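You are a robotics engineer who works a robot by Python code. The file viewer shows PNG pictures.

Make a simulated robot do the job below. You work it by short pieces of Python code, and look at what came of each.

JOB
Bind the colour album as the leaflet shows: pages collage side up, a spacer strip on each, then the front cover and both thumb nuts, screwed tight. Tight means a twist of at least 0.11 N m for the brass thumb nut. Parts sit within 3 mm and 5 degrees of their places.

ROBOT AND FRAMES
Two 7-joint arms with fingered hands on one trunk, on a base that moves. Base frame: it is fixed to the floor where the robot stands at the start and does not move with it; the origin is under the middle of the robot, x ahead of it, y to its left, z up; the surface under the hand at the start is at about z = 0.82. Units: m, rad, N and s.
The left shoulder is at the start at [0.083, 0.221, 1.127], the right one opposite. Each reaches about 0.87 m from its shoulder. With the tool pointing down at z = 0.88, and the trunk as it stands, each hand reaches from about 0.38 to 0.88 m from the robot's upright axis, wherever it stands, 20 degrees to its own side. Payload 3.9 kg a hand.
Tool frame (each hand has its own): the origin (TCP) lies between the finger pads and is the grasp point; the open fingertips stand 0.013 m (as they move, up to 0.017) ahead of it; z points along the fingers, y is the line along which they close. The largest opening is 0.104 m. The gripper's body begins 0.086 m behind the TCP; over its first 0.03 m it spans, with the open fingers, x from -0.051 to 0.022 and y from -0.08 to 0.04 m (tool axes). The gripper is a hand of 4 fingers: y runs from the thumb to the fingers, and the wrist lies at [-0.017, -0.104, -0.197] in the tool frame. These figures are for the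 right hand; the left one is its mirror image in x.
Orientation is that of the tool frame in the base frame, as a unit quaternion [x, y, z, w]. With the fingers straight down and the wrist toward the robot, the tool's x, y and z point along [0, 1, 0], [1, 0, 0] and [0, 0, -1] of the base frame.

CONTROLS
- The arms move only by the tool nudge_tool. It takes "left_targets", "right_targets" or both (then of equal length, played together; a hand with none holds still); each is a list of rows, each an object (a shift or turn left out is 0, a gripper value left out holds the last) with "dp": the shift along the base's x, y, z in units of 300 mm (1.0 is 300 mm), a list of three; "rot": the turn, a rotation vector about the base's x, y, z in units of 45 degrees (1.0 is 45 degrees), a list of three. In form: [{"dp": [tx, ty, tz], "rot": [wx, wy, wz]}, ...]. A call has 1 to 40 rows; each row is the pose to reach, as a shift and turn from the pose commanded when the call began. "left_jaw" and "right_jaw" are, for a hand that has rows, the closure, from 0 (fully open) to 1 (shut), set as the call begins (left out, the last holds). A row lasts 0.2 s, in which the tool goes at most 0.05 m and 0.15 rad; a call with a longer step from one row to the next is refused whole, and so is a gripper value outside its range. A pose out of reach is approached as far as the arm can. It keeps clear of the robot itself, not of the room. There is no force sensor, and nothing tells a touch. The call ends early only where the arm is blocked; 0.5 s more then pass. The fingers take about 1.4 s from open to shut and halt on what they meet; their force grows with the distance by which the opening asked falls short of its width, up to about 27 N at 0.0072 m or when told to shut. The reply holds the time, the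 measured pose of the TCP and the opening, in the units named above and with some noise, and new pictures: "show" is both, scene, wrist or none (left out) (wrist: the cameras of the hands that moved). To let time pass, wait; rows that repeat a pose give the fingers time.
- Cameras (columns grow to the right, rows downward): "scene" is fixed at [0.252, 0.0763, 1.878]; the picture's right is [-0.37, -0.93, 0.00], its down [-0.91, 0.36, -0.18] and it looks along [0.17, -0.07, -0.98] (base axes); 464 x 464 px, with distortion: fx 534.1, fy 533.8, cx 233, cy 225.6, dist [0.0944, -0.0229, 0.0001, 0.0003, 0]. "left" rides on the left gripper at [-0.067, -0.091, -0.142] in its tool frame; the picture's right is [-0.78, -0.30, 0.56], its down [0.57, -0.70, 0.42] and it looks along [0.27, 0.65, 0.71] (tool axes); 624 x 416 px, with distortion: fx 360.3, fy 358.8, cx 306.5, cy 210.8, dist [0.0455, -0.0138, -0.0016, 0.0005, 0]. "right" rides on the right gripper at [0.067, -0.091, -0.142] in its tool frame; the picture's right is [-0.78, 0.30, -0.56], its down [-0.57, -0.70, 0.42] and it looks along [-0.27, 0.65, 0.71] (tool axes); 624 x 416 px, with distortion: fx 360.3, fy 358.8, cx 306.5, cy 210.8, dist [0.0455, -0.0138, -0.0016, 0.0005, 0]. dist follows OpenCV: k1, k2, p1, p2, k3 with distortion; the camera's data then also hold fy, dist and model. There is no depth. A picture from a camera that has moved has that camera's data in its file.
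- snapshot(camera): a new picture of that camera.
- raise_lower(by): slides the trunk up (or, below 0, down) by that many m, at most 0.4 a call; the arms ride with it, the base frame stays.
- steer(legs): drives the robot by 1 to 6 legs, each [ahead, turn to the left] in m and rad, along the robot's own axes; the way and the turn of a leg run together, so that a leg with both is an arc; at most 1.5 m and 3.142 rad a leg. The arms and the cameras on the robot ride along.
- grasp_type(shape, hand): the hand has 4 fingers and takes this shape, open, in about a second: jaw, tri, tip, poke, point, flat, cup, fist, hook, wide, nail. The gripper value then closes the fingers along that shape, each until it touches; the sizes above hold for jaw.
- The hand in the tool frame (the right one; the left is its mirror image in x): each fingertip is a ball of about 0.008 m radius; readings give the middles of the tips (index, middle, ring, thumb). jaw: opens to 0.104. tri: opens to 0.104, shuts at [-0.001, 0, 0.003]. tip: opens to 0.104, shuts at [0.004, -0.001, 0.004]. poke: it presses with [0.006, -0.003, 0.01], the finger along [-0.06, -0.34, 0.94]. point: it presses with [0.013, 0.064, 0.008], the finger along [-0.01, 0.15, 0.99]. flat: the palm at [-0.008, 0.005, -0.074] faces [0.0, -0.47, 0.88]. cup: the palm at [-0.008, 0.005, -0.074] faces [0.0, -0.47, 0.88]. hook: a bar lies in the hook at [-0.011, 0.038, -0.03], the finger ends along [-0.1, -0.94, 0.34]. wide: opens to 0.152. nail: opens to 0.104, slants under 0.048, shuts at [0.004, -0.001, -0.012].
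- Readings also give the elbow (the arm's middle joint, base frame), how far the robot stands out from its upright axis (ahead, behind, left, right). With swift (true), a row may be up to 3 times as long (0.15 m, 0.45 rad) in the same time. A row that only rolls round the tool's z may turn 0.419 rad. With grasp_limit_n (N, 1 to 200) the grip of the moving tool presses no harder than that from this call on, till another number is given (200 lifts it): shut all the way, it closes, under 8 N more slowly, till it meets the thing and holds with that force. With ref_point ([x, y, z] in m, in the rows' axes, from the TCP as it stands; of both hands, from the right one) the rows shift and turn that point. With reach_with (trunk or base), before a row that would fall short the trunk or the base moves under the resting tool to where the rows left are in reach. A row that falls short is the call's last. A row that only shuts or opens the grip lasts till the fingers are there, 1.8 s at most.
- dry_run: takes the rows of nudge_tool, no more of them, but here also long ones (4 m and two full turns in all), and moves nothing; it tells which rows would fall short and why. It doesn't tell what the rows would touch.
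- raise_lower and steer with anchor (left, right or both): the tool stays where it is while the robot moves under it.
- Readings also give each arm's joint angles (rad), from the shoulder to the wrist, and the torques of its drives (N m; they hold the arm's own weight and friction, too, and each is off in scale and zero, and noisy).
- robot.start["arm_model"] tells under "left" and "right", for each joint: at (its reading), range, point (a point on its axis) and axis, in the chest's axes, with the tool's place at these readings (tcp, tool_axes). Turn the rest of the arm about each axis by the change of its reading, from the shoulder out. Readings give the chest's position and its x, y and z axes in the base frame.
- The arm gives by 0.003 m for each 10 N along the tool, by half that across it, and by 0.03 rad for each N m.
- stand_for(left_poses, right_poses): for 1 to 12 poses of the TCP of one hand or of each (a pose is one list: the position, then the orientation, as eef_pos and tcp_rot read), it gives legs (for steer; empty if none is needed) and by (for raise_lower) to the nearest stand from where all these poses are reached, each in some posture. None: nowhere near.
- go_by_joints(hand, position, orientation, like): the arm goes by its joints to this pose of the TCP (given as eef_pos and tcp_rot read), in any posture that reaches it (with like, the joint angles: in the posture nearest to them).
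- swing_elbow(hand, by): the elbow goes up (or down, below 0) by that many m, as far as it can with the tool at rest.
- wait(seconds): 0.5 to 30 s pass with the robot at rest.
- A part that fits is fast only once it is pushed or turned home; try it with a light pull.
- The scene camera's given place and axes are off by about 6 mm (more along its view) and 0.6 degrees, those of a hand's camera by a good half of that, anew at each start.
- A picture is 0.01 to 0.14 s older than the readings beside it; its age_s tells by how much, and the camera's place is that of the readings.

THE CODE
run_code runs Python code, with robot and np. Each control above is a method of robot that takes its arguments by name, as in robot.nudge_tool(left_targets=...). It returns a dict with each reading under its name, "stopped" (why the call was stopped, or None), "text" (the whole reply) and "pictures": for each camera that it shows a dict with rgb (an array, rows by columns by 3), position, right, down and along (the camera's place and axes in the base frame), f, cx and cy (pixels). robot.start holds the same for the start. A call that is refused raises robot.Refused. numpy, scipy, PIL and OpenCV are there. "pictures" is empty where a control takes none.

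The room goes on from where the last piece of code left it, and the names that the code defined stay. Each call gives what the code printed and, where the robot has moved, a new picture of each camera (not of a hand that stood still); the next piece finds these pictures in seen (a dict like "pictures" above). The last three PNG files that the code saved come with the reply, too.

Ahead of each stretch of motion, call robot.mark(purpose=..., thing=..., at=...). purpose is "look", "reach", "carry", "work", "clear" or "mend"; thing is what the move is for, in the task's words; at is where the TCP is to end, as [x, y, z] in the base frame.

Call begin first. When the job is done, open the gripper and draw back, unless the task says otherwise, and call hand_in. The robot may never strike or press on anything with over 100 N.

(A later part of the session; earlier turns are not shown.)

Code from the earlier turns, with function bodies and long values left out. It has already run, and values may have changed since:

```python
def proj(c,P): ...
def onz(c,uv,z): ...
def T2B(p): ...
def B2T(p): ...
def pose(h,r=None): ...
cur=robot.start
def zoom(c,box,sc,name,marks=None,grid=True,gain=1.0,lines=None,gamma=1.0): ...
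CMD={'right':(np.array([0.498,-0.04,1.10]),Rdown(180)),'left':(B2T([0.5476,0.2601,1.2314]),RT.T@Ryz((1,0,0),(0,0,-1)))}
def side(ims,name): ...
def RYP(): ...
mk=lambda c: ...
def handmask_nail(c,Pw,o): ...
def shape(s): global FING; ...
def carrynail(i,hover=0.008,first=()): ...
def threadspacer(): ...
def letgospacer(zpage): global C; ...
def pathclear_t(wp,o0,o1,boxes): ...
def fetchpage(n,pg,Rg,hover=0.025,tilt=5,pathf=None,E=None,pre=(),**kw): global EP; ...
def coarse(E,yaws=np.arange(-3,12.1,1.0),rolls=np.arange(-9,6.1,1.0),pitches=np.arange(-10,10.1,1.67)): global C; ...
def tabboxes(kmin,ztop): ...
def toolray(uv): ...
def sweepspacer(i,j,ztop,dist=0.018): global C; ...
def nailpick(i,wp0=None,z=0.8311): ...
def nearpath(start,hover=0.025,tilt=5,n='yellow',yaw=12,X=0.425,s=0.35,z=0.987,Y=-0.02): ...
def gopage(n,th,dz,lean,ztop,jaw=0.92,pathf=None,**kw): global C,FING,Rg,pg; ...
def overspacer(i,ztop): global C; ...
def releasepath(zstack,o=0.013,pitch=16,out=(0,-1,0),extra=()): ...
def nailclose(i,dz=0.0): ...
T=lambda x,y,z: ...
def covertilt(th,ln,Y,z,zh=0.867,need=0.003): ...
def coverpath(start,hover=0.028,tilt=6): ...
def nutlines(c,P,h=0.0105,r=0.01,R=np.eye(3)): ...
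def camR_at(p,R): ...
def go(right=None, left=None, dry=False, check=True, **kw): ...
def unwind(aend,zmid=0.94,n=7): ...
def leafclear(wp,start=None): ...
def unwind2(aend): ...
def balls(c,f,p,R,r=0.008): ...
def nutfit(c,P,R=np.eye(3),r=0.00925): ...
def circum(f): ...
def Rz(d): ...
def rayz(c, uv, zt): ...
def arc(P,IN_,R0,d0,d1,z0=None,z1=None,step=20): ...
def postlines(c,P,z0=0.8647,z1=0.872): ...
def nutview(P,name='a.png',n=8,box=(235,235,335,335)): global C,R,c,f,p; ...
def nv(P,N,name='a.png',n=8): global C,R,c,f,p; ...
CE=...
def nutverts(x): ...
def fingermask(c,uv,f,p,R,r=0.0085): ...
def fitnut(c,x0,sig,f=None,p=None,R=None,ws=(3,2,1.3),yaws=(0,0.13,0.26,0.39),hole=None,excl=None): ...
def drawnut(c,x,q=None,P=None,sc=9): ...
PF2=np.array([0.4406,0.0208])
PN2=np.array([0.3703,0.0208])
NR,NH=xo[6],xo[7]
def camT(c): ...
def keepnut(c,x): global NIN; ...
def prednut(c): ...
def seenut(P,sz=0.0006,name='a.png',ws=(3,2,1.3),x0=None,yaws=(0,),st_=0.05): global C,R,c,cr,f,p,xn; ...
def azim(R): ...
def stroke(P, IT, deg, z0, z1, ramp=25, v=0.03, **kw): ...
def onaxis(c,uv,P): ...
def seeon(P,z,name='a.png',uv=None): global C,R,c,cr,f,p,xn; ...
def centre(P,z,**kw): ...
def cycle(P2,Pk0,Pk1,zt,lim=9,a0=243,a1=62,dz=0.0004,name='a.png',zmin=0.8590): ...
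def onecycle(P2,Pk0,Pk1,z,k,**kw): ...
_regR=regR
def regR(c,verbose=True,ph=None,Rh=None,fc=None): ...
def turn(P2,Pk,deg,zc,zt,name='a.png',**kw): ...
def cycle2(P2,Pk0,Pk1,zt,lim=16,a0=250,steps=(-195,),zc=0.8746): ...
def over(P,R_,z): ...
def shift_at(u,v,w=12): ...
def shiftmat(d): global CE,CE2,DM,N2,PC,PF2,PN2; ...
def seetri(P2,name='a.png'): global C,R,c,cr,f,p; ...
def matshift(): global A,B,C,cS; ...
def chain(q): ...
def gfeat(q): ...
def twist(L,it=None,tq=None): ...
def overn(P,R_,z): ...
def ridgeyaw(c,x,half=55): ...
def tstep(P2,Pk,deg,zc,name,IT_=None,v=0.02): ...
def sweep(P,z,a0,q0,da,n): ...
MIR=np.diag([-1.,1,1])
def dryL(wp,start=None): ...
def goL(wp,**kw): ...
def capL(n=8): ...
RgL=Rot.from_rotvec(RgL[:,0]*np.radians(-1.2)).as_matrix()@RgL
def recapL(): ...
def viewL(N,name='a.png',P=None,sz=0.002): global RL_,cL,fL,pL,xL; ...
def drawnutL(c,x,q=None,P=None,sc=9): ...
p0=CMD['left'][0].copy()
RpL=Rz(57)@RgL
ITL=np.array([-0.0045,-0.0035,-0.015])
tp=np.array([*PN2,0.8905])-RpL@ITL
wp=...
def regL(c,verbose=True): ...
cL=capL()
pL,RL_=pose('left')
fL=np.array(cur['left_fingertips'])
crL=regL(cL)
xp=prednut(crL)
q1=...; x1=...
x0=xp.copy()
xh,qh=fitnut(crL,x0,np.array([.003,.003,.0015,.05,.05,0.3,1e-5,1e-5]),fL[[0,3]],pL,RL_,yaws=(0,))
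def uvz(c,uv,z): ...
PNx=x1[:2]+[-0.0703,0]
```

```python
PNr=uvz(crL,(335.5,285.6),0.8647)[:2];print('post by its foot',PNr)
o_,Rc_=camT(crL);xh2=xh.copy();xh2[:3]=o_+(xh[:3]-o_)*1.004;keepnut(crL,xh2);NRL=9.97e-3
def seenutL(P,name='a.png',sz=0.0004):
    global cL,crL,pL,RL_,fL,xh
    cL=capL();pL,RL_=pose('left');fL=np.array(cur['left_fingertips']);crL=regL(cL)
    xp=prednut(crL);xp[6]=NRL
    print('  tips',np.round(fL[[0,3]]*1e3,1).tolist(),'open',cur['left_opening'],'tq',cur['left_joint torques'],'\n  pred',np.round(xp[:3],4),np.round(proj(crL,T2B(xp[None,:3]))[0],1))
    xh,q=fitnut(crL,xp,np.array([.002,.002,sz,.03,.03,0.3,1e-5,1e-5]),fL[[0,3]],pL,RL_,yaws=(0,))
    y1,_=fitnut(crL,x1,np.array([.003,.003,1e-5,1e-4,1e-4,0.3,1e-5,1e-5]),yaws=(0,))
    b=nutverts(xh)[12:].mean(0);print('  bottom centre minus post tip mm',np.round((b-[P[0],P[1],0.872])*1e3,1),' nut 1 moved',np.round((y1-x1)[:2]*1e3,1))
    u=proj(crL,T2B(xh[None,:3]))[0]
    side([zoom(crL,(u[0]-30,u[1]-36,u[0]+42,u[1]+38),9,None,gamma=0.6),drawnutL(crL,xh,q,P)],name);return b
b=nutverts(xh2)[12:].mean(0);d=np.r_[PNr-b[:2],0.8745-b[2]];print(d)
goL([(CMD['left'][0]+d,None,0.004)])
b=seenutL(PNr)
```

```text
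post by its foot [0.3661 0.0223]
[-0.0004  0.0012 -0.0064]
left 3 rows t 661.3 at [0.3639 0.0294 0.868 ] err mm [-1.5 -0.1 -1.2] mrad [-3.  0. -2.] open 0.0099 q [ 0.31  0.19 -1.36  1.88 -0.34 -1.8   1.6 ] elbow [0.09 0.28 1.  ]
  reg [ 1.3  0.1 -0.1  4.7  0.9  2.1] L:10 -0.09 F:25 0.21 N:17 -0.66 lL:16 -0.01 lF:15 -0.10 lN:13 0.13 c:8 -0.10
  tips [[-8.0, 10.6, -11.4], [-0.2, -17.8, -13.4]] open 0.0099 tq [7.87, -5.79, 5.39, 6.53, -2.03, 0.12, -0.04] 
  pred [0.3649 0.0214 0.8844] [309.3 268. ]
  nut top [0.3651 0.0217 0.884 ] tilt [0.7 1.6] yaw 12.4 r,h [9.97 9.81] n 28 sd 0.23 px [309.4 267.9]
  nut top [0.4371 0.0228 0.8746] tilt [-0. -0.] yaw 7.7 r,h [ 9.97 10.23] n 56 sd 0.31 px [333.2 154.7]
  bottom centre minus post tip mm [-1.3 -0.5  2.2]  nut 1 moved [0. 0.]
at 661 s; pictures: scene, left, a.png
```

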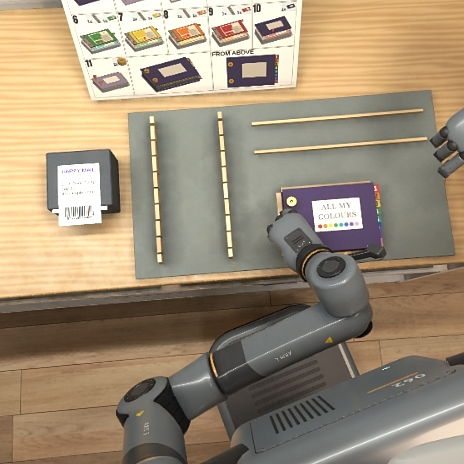

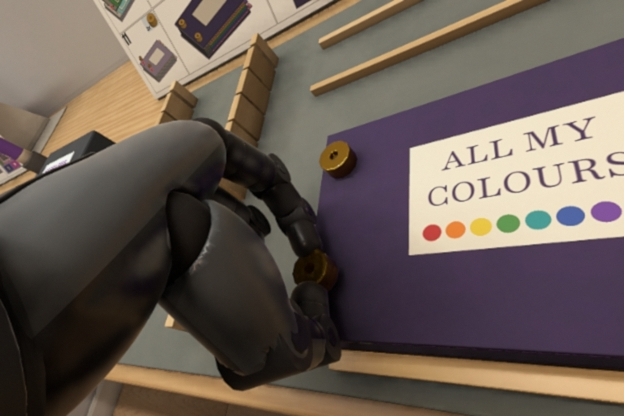

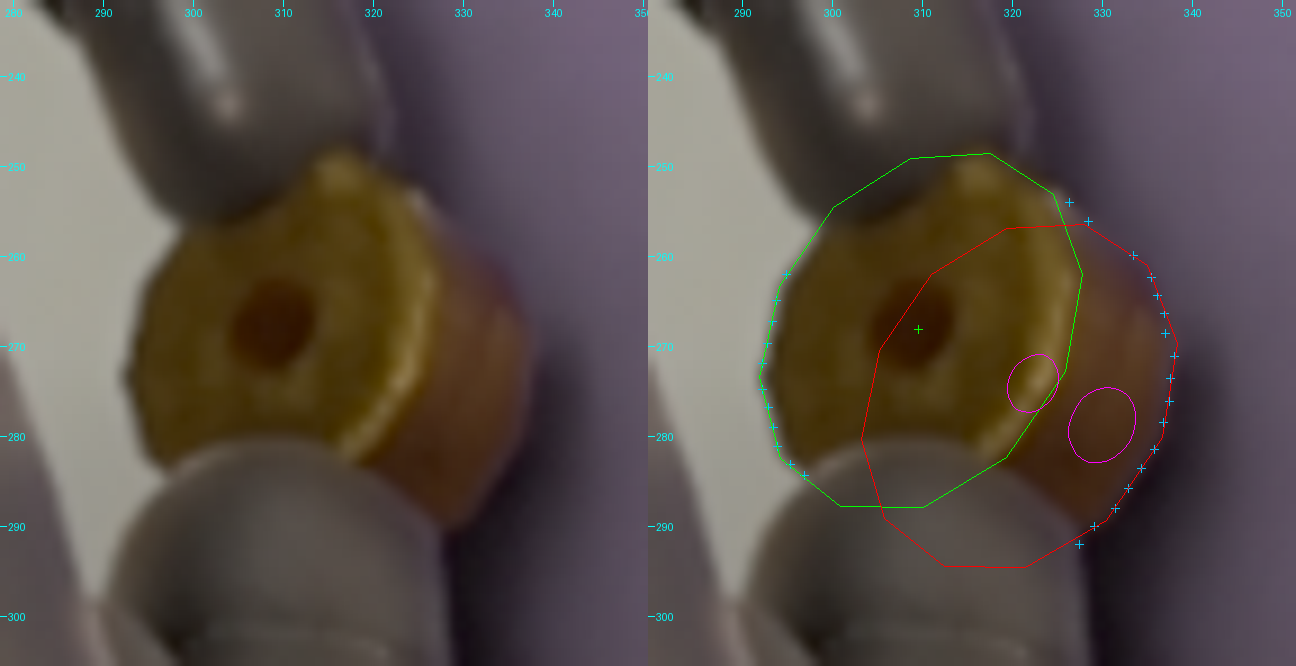

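```python
goL([(CMD['left'][0]+[0.0014,0.0007,-0.0012],None,0.003)],hold=1)
b=seenutL(PNr)
```

```text
left 3 rows t 662.2 at [0.3668 0.03   0.867 ] err mm [-0.1 -0.1 -1. ] mrad [-3.  0. -2.] open 0.0094 q [ 0.31  0.19 -1.36  1.88 -0.34 -1.79  1.6 ] elbow [0.09 0.28 1.  ]
  reg [ 0.9 -0.5 -0.4  4.1  1.4  1. ] L:10 -0.07 F:25 0.18 N:15 -0.73 lL:16 0.00 lF:14 -0.05 lN:12 0.12 c:8 -0.06
  tips [[-8.0, 10.6, -11.4], [1.6, -17.9, -13.1]] open 0.0094 tq [8.42, -5.71, 5.66, 6.45, -2.09, -0.03, -0.09] 
  pred [0.3665 0.0221 0.8825] [309.3 268. ]
  nut top [0.366  0.0219 0.8822] tilt [-0.3  0.1] yaw 11.2 r,h [9.97 9.81] n 24 sd 0.29 px [309.8 269.3]
  nut top [0.437  0.0227 0.8746] tilt [-0. -0.] yaw 7.5 r,h [ 9.97 10.23] n 56 sd 0.3 px [332.4 155.2]
  bottom centre minus post tip mm [-0.1 -0.4  0.4]  nut 1 moved [-0.1 -0.1]
at 662 s; pictures: scene, a.png
```

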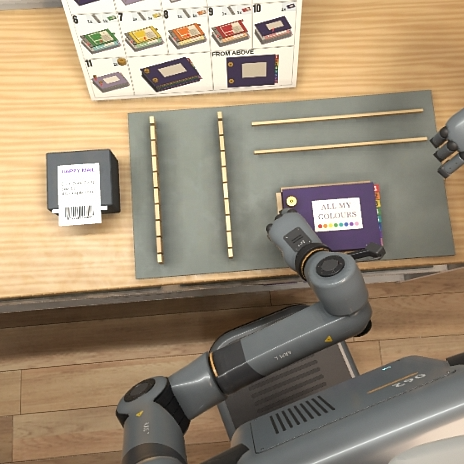

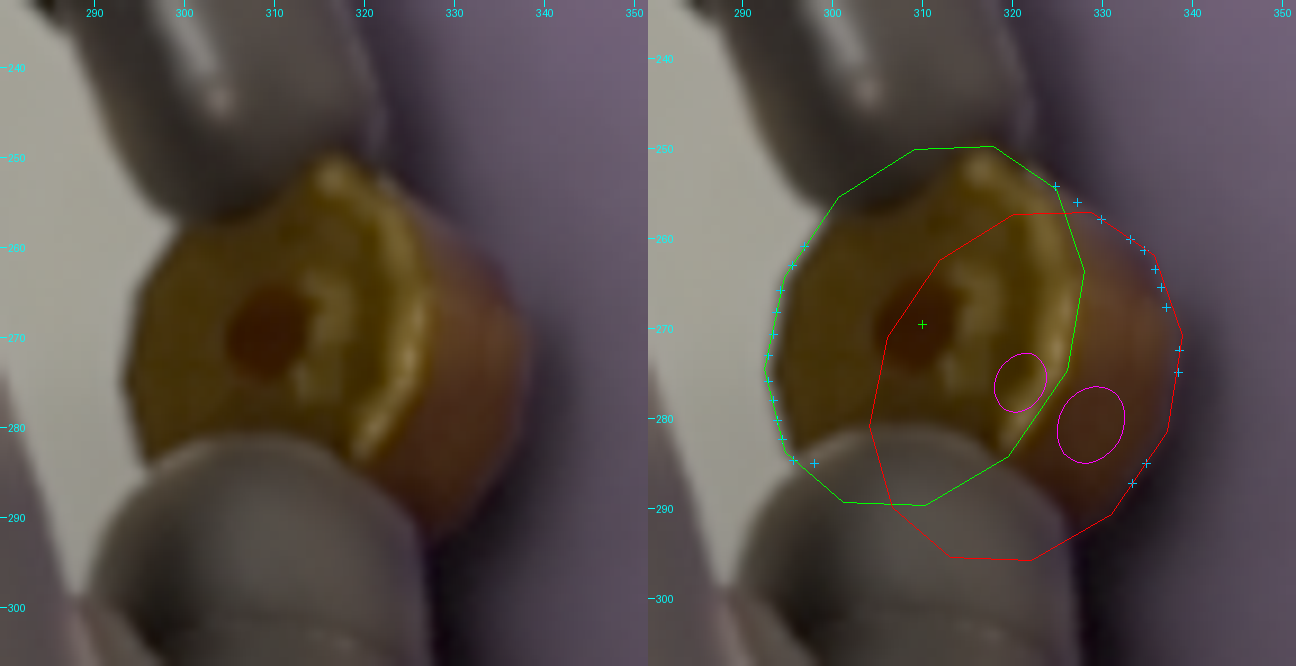

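```python
goL([(CMD['left'][0]+[-0.0002,0.0002,-0.0036],None,0.0015)],hold=1)
b=seenutL(PNr,sz=0.001)
```

```text
left 5 rows t 663.3 at [0.3665 0.03   0.8666] err mm [-0.1 -0.4  2.2] mrad [-4.  1. -2.] open 0.0094 q [ 0.31  0.19 -1.36  1.87 -0.34 -1.78  1.6 ] elbow [0.09 0.28 1.  ]
  reg [ 1.5 -0.1 -1.4  5.   1.6  0.7] L:10 -0.17 F:25 0.24 N:15 -0.78 lL:16 -0.01 lF:14 -0.04 lN:12 0.17 c:8 -0.10
  tips [[-8.0, 10.6, -11.4], [0.1, -18.7, -12.8]] open 0.0094 tq [7.7, -4.33, 6.18, 6.04, -1.8, -0.19, -0.13] 
  pred [0.3661 0.0221 0.8807] [309.3 268. ]
  nut top [0.3655 0.0217 0.8792] tilt [ 0.3 -0.3] yaw 13.2 r,h [9.97 9.81] n 20 sd 0.15 px [311.6 270.2]
  nut top [0.4373 0.0229 0.8746] tilt [-0. -0.] yaw 8.2 r,h [ 9.97 10.23] n 56 sd 0.38 px [330.6 152.5]
  bottom centre minus post tip mm [-0.6 -0.5 -2.6]  nut 1 moved [0.1 0.1]
at 663 s; pictures: scene, a.png
```

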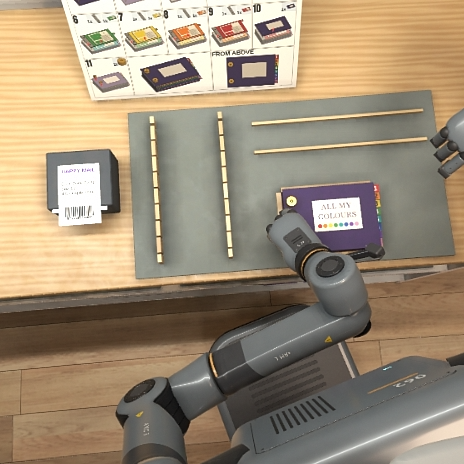

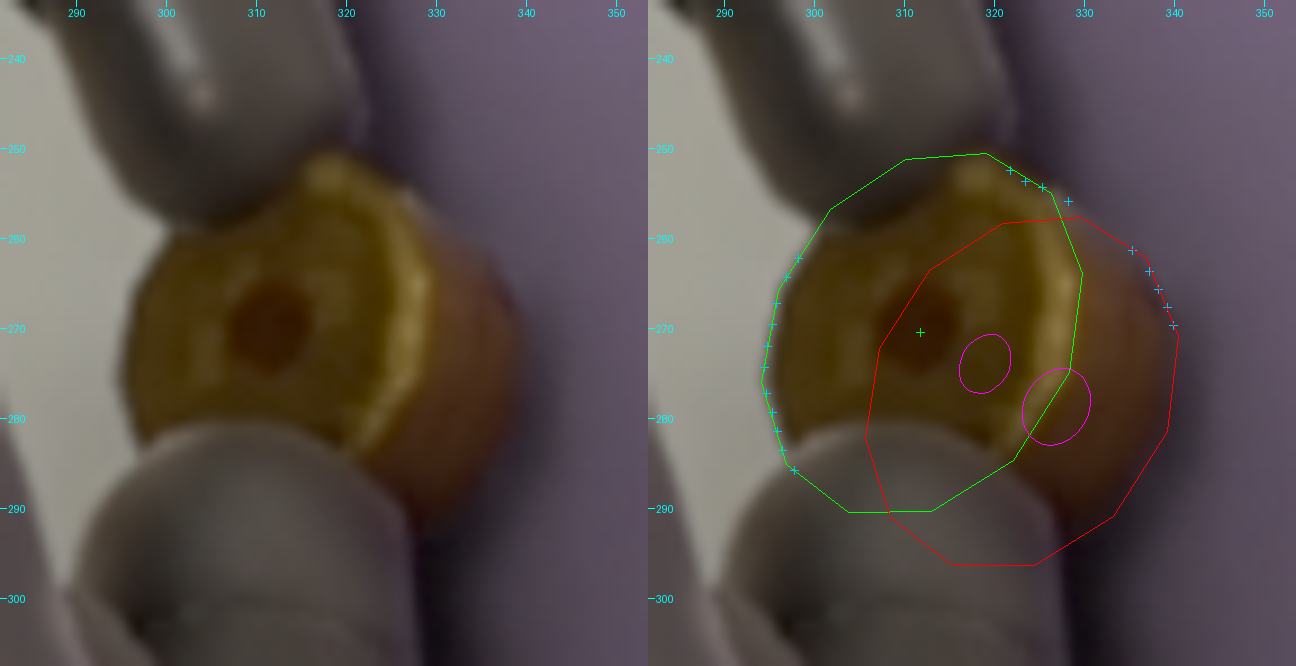

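```python
def strokeL(P,IT_,deg,z0,z1,ramp=25,v=0.03):
    p0,R0=CMD['left'];A0=p0+R0@IT_;n=max(1,int(np.ceil(abs(deg)/12)));wp=[]
    for k in range(1,n+1):
        d=deg*k/n;Rk=Rz(d)@R0;s=min(1,abs(d)/ramp);A_=A0*(1-s)+s*np.array([P[0],P[1],z0+(z1-z0)*k/n]);wp.append((A_-Rk@IT_,Rk,v))
    return wp
def seeonL(P,z,name='a.png',sxy=0.0008):
    global cL,crL,pL,RL_,fL,xh
    cL=capL();pL,RL_=pose('left');fL=np.array(cur['left_fingertips']);crL=regL(cL)
    print('  a',round(azim(RL_),1),'tips',np.round(fL[[0,3]]*1e3,1).tolist(),'open',cur['left_opening'],'tq',cur['left_joint torques'])
    xh,q=fitnut(crL,np.r_[P[0],P[1],z,0,0,0,NRL,NH],np.array([sxy,sxy,.002,1e-3,1e-3,0.3,1e-5,1e-5]),fL[[0,3]],pL,RL_,ws=(4,2.5,1.3))
    u=proj(crL,T2B(xh[None,:3]))[0];zz_,e=onaxis(crL,u,P);print('  on axis %.4f'%zz_,e,' px vs centred',np.round(u-[307.2,267.8],1))
    side([zoom(crL,(u[0]-30,u[1]-36,u[0]+42,u[1]+38),9,None,gamma=0.6),drawnutL(crL,xh,q,P)],name);return zz_
ITL=np.array([-0.0045,-0.0036,-0.015]);PkN=np.array([0.3654,0.0230])
wp=strokeL(PkN,ITL,-90,0.8775,0.8770,ramp=45)
robot.mark(purpose='work',thing='second thumb nut: screw it down clockwise',at=[float(x) for x in T2B(wp[-1][0])])
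goL(wp,grasp_limit_n=8)
seeonL(PNr,0.8786)
```

```text
left 13 rows t 666.2 at [0.3718 0.0225 0.8656] err mm [0.5 0.6 3.5] mrad [-1. -6.  5.] open 0.01 q [ 0.84  0.71 -1.53  2.1   0.57 -0.74  0.43] elbow [0.17 0.43 1.13]
  reg [ 0.8 -2.1  1.7  1.9  2.   1.6] L:4 0.15 F:5 0.42 N:30 -0.30 R:30 -0.35 lR:16 0.15 lF:5 -0.01 lN:16 0.14
  a -59.7 tips [[-7.2, 10.7, -12.6], [0.1, -18.7, -12.8]] open 0.01 tq [10.59, 2.93, 7.46, 3.96, -0.66, 0.22, -0.12]
  nut top [0.3663 0.021  0.878 ] tilt [-0.  0.] yaw 16.7 r,h [9.97 9.81] n 26 sd 0.18 px [310.6 269.1]
  on axis 0.8789 [-0.5 -0.9]  px vs centred [3.4 1.3]
at 666 s; pictures: scene, left, a.png
```

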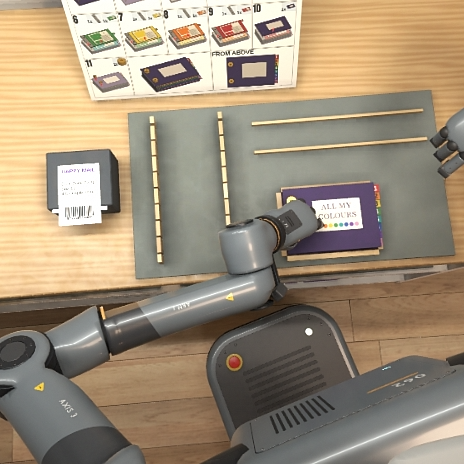

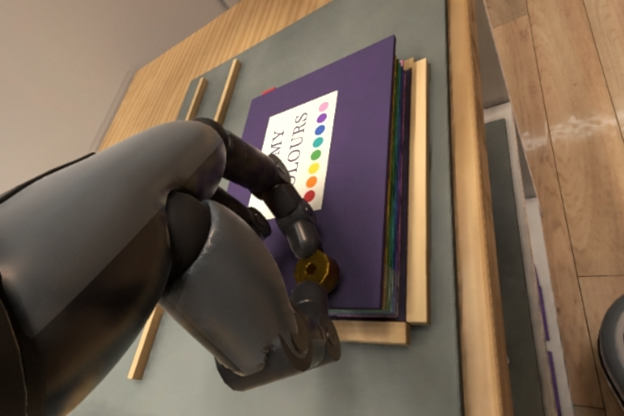

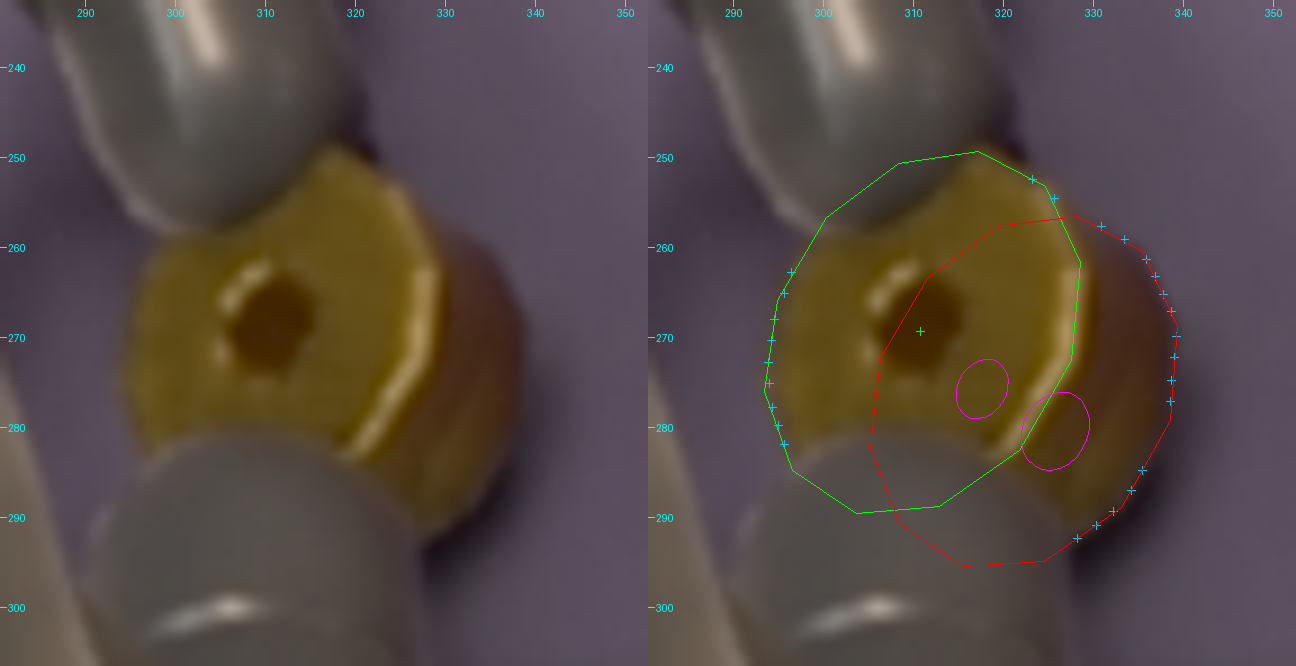

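```python
goL(strokeL(PkN,ITL,-105,0.8775,0.8773,ramp=45))
seeonL(PNr,0.8783)
```

```text
left 15 rows t 669.6 at [0.3627 0.0172 0.8646] err mm [-0.1 -0.5  2.2] mrad [-1. -3.  2.] open 0.0096 q [ 1.3   0.25 -1.55  1.48  1.98 -1.4  -1.82] elbow [0.29 0.3  1.2 ]
  reg [-3.4  1.3  0.3 -0.7 -1.6  1.6] L:21 -0.06
  a -164.9 tips [[-8.3, 10.2, -11.7], [-0.1, -16.7, -13.2]] open 0.0096 tq [15.68, 4.42, 8.94, 0.73, -1.27, -0.54, -0.06]
  nut top [0.3661 0.0223 0.8781] tilt [0. 0.] yaw 16.1 r,h [9.97 9.81] n 6 sd 0.08 px [314.1 268.9]
  on axis 0.8780 [-0.  0.]  px vs centred [6.9 1.1]
at 670 s; pictures: scene, left, a.png
```

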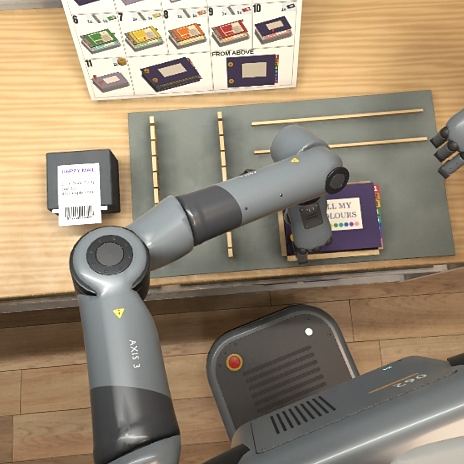

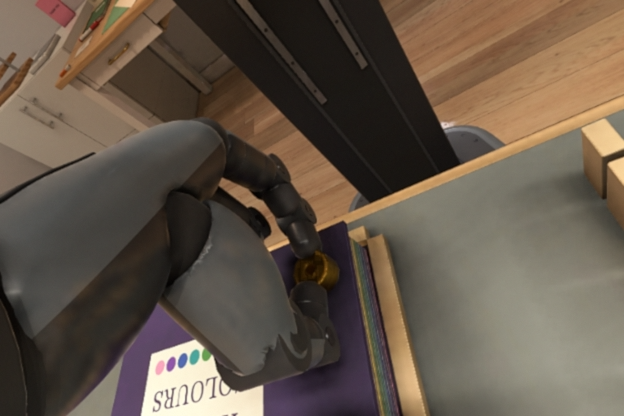

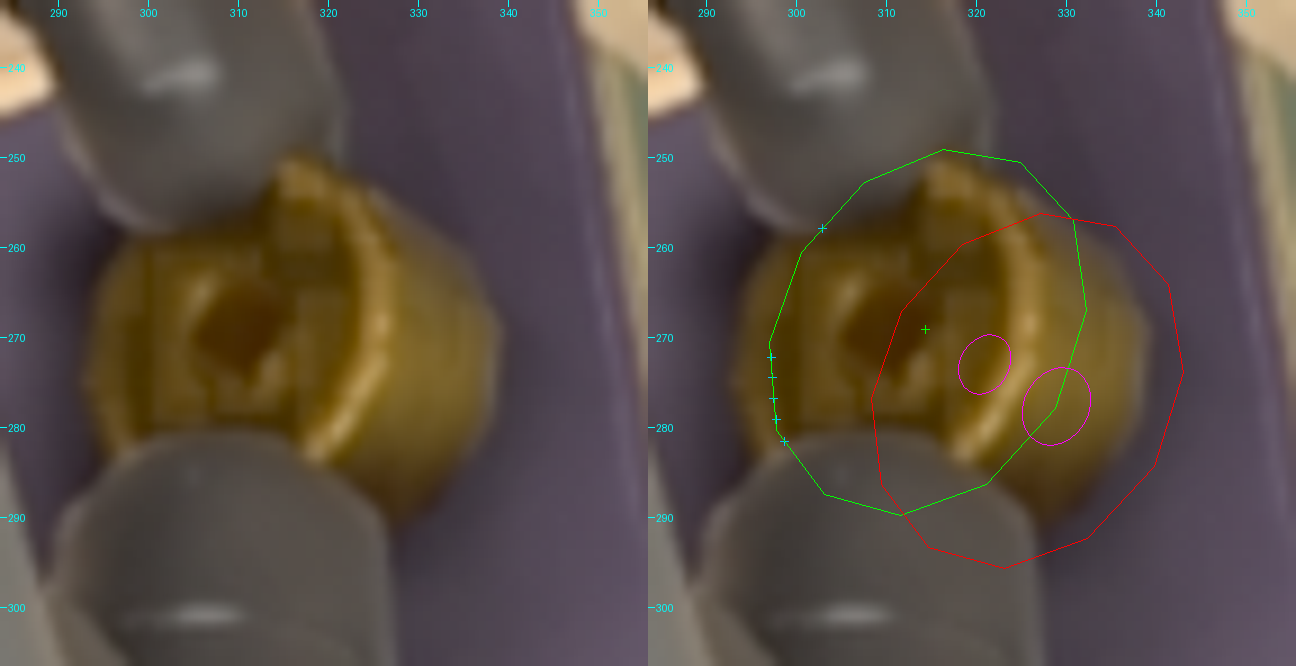

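```python
def backL(P,zt,a0=30):
    a=azim(CMD['left'][1]);a=a-360 if a>60 else a
    zg=max(zt-0.0155,0.8598)+0.015;zr=max(zg,0.8765)
    wp=strokeL(P,ITL,a0-a,zr,zr,ramp=60,v=0.031);wp[-1]=(wp[-1][0]+[0,0,zg-zr],)+wp[-1][1:]
    goL([(CMD['left'][0]+[0,0,0.0008],None,0.0005)]+wp,left_jaw=0.69,quiet=True)
backL(PkN,0.8783)
z=seeonL(PNr,0.8783);print(pL,CMD['left'][0])
```

```text
reg [ 1.3  0.2 -0.4  4.9  1.3  1.9] L:9 -0.18 F:25 0.17 N:17 -0.92 lL:16 -0.01 lF:15 -0.05 lN:13 0.16 c:8 -0.10
  a 29.8 tips [[-9.0, 22.9, -11.7], [0.1, -24.8, -12.5]] open 0.0329 tq [9.12, -6.08, 5.97, 6.14, -2.0, -0.01, -0.08]
  nut top [0.3659 0.0223 0.8781] tilt [-0.  0.] yaw 29.6 r,h [9.97 9.81] n 45 sd 0.47 px [307.3 269.2]
  on axis 0.8781 [-0.1  0.1]  px vs centred [0.1 1.4]
[0.366  0.0284 0.8647] [0.3665 0.0289 0.8629]
at 676 s; pictures: scene, left, a.png
```

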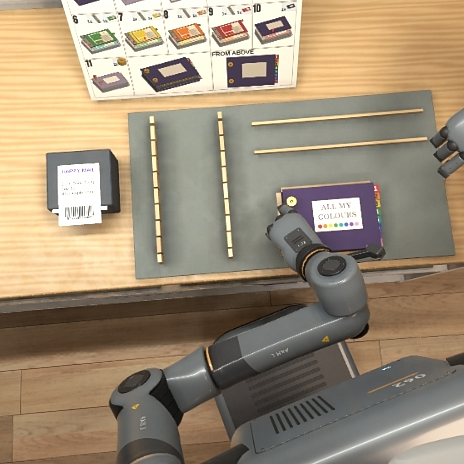

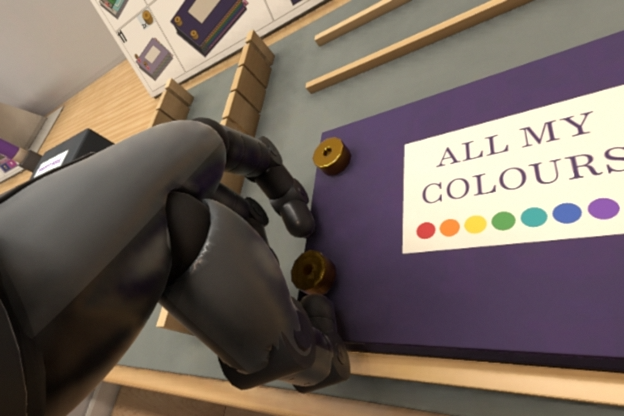

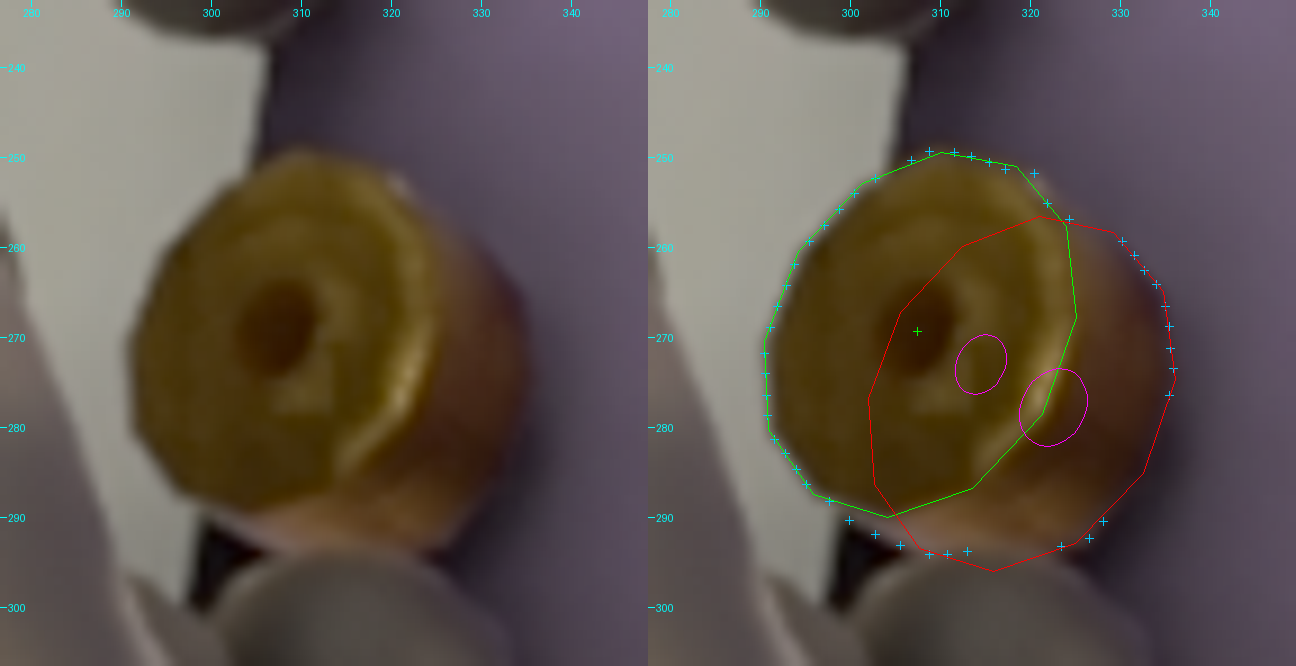

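```python
HL=[(195,z,np.degrees(xh[5])%30)]
def fwdL(P,zt,deg=-225,lim=9):
    zg=max(zt-0.0162,0.8592)+0.015
    p0,R0=CMD['left'];goL([(np.array([p0[0],p0[1],zg-0.015]),None,0.004)],left_jaw=1.0,grasp_limit_n=lim,quiet=True,hold=2)
    goL(strokeL(P,ITL,deg,zg,max(zg+deg/360*0.001,0.8746),ramp=60))
    print('  tips',np.round(np.array(cur['left_fingertips'])[[0,3]]*1e3,1).tolist())
zt=0.8781
for k in range(2):
    fwdL(PkN,zt);zt-=0.000625
    backL(PkN,zt);z=seeonL(PNr,zt,'ab'[k]+'.png');HL.append((HL[-1][0]+225,z,np.degrees(xh[5])%30));print(HL[-1])
    if z>zt+0.0006: break
```

```text
left 31 rows t 685.5 at [0.3604 0.0199 0.8632] err mm [-0.   0.3  1.8] mrad [-4.  1. -2.] open 0.0128 q [ 1.38  0.1  -1.64  1.39  1.95 -1.58 -2.2 ] elbow [0.3  0.25 1.21]
  tips [[-8.2, 11.2, -12.1], [0.0, -17.3, -12.9]]
  reg [ 1.6 -1.  -0.5  4.1  1.2 -0.9] L:9 -0.12 F:25 0.19 N:16 -0.77 lL:16 0.02 lF:15 -0.05 lN:13 0.13 c:8 -0.08
  a 30.0 tips [[-9.1, 22.4, -11.5], [0.0, -25.1, -13.3]] open 0.0323 tq [9.92, -4.59, 7.54, 6.4, -1.89, -0.02, -0.09]
  nut top [0.3659 0.0222 0.8776] tilt [-0. -0.] yaw 18.6 r,h [9.97 9.81] n 45 sd 0.26 px [305.3 269.1]
  on axis 0.8775 [-0.1  0.1]  px vs centred [-1.9  1.3]
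(420, np.float64(0.8774549321498656), np.float64(18.591177085351447))
left 31 rows t 702.0 at [0.3595 0.0197 0.8609] err mm [-1.   0.1  0.2] mrad [ 4.  4. -3.] open 0.0138 q [ 1.4   0.09 -1.65  1.38  1.97 -1.58 -2.21] elbow [0.3  0.25 1.21]
  tips [[-8.4, 10.8, -11.0], [-0.8, -19.5, -13.6]]
  reg [ 1.9 -0.6 -1.1  6.   0.9  2.1] L:9 -0.03 F:25 0.20 N:16 -0.87 lL:16 0.01 lF:14 -0.08 lN:12 0.15 c:8 -0.13
  a 30.0 tips [[-9.5, 23.1, -11.6], [-0.7, -24.5, -12.9]] open 0.0329 tq [9.62, -4.42, 6.79, 6.49, -1.98, 0.0, -0.09]
  nut top [0.366  0.0223 0.8771] tilt [-0. -0.] yaw 12.8 r,h [9.97 9.81] n 45 sd 0.3 px [308.4 269.4]
  on axis 0.8771 [-0.1  0.1]  px vs centred [1.2 1.6]
(645, np.float64(0.8770563144206756), np.float64(12.753773608245405))
at 710 s; pictures: scene, a.png, b.png
```

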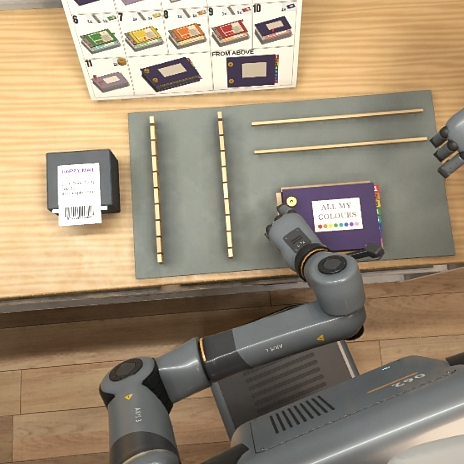

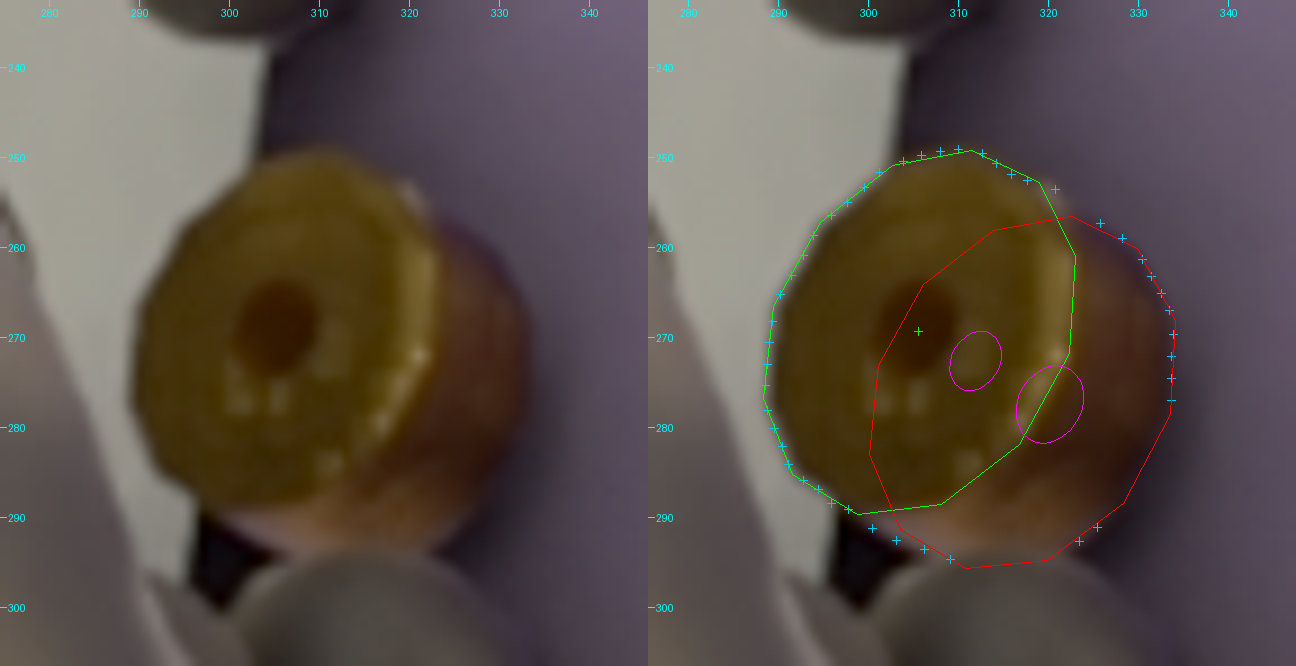

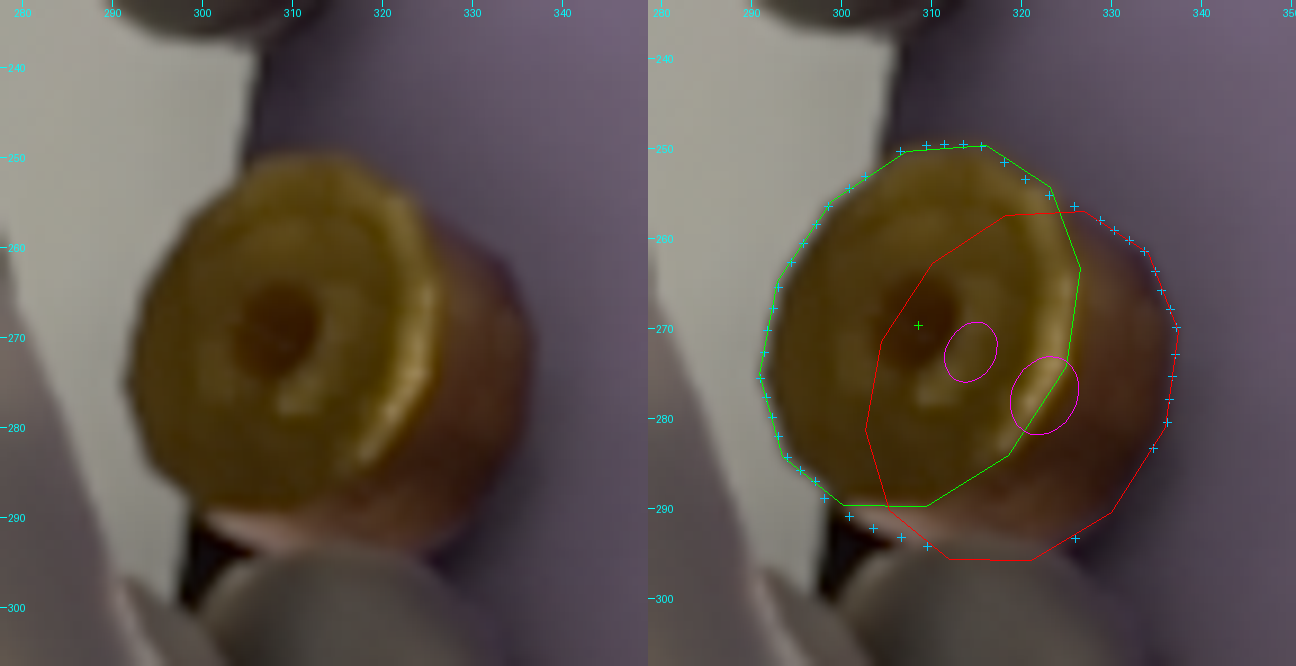

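```python
zt=0.8771
for k in range(3):
    fwdL(PkN,zt);zt-=0.0005
    backL(PkN,zt);z=seeonL(PNr,zt,'abc'[k]+'.png');HL.append((HL[-1][0]+225,z,np.degrees(xh[5])%30));print(HL[-1])
    if z>zt+0.0006: break
```

```text
left 31 rows t 718.3 at [0.3602 0.0193 0.8609] err mm [-0.2 -0.4  0.5] mrad [-0. -0. -2.] open 0.0107 q [ 1.42  0.09 -1.66  1.39  1.99 -1.56 -2.21] elbow [0.31 0.25 1.22]
  tips [[-8.4, 10.2, -11.4], [-1.2, -18.8, -12.2]]
  reg [ 1.1 -0.5 -1.4  5.4  0.2  0.4] L:8 -0.12 F:25 0.18 N:16 -0.79 lL:16 -0.00 lF:15 -0.07 lN:13 0.09 c:8 -0.14
  a 30.2 tips [[-9.6, 23.4, -12.1], [-0.1, -24.0, -12.9]] open 0.0337 tq [9.65, -5.53, 6.72, 6.15, -1.85, 0.04, -0.08]
  nut top [0.3659 0.0222 0.8768] tilt [0. 0.] yaw 29.3 r,h [9.97 9.81] n 45 sd 0.25 px [306.4 270.3]
  on axis 0.8765 [-0.1  0.1]  px vs centred [-0.8  2.5]
(870, np.float64(0.876547867415988), np.float64(29.324651187112888))
left 31 rows t 735.2 at [0.3602 0.02   0.8617] err mm [-0.2  0.3  1.8] mrad [ 4.  1. -0.] open 0.011 q [ 1.43  0.09 -1.67  1.38  2.   -1.55 -2.22] elbow [0.3  0.25 1.22]
  tips [[-8.0, 10.2, -10.6], [-1.0, -19.1, -12.5]]
  reg [ 1.5  0.4 -0.8  4.4  1.1  1.5] L:8 -0.10 F:25 0.17 N:16 -0.77 lL:16 -0.01 lF:14 -0.04 lN:13 0.15 c:8 -0.10
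  a 30.2 tips [[-9.6, 23.3, -12.3], [-0.8, -24.3, -12.8]] open 0.0332 tq [8.3, -5.35, 5.7, 6.33, -2.08, 0.1, -0.03]
  nut top [0.366  0.0224 0.8759] tilt [-0. -0.] yaw 12.5 r,h [9.97 9.81] n 46 sd 0.32 px [308.1 269.7]
  on axis 0.8760 [-0.2  0.1]  px vs centred [0.9 1.9]
(1095, np.float64(0.8759697588922457), np.float64(12.515750964535027))
left 31 rows t 752.2 at [0.3601 0.0197 0.8619] err mm [-0.4  0.1  2.2] mrad [-1. -2.  2.] open 0.0111 q [ 1.38  0.1  -1.63  1.39  1.94 -1.59 -2.19] elbow [0.3  0.25 1.21]
  tips [[-7.4, 10.5, -11.4], [-1.5, -19.0, -13.3]]
  reg [ 2.1 -0.8 -0.9  4.3  1.6  0.4] L:8 -0.02 F:25 0.14 N:16 -0.76 lL:16 -0.00 lF:15 -0.06 lN:13 0.18 c:8 -0.08
  a 30.2 tips [[-9.1, 23.9, -11.1], [-0.8, -25.0, -12.8]] open 0.0331 tq [9.34, -5.94, 6.08, 6.54, -2.08, -0.07, -0.12]
  nut top [0.3659 0.0222 0.8755] tilt [0. 0.] yaw 28.0 r,h [9.97 9.81] n 49 sd 0.42 px [306.1 269.7]
  on axis 0.8754 [-0.1  0.1]  px vs centred [-1.1  1.9]
(1320, np.float64(0.8754033503661669), np.float64(27.967622742883997))
at 760 s; pictures: scene, a.png, b.png, c.png
```

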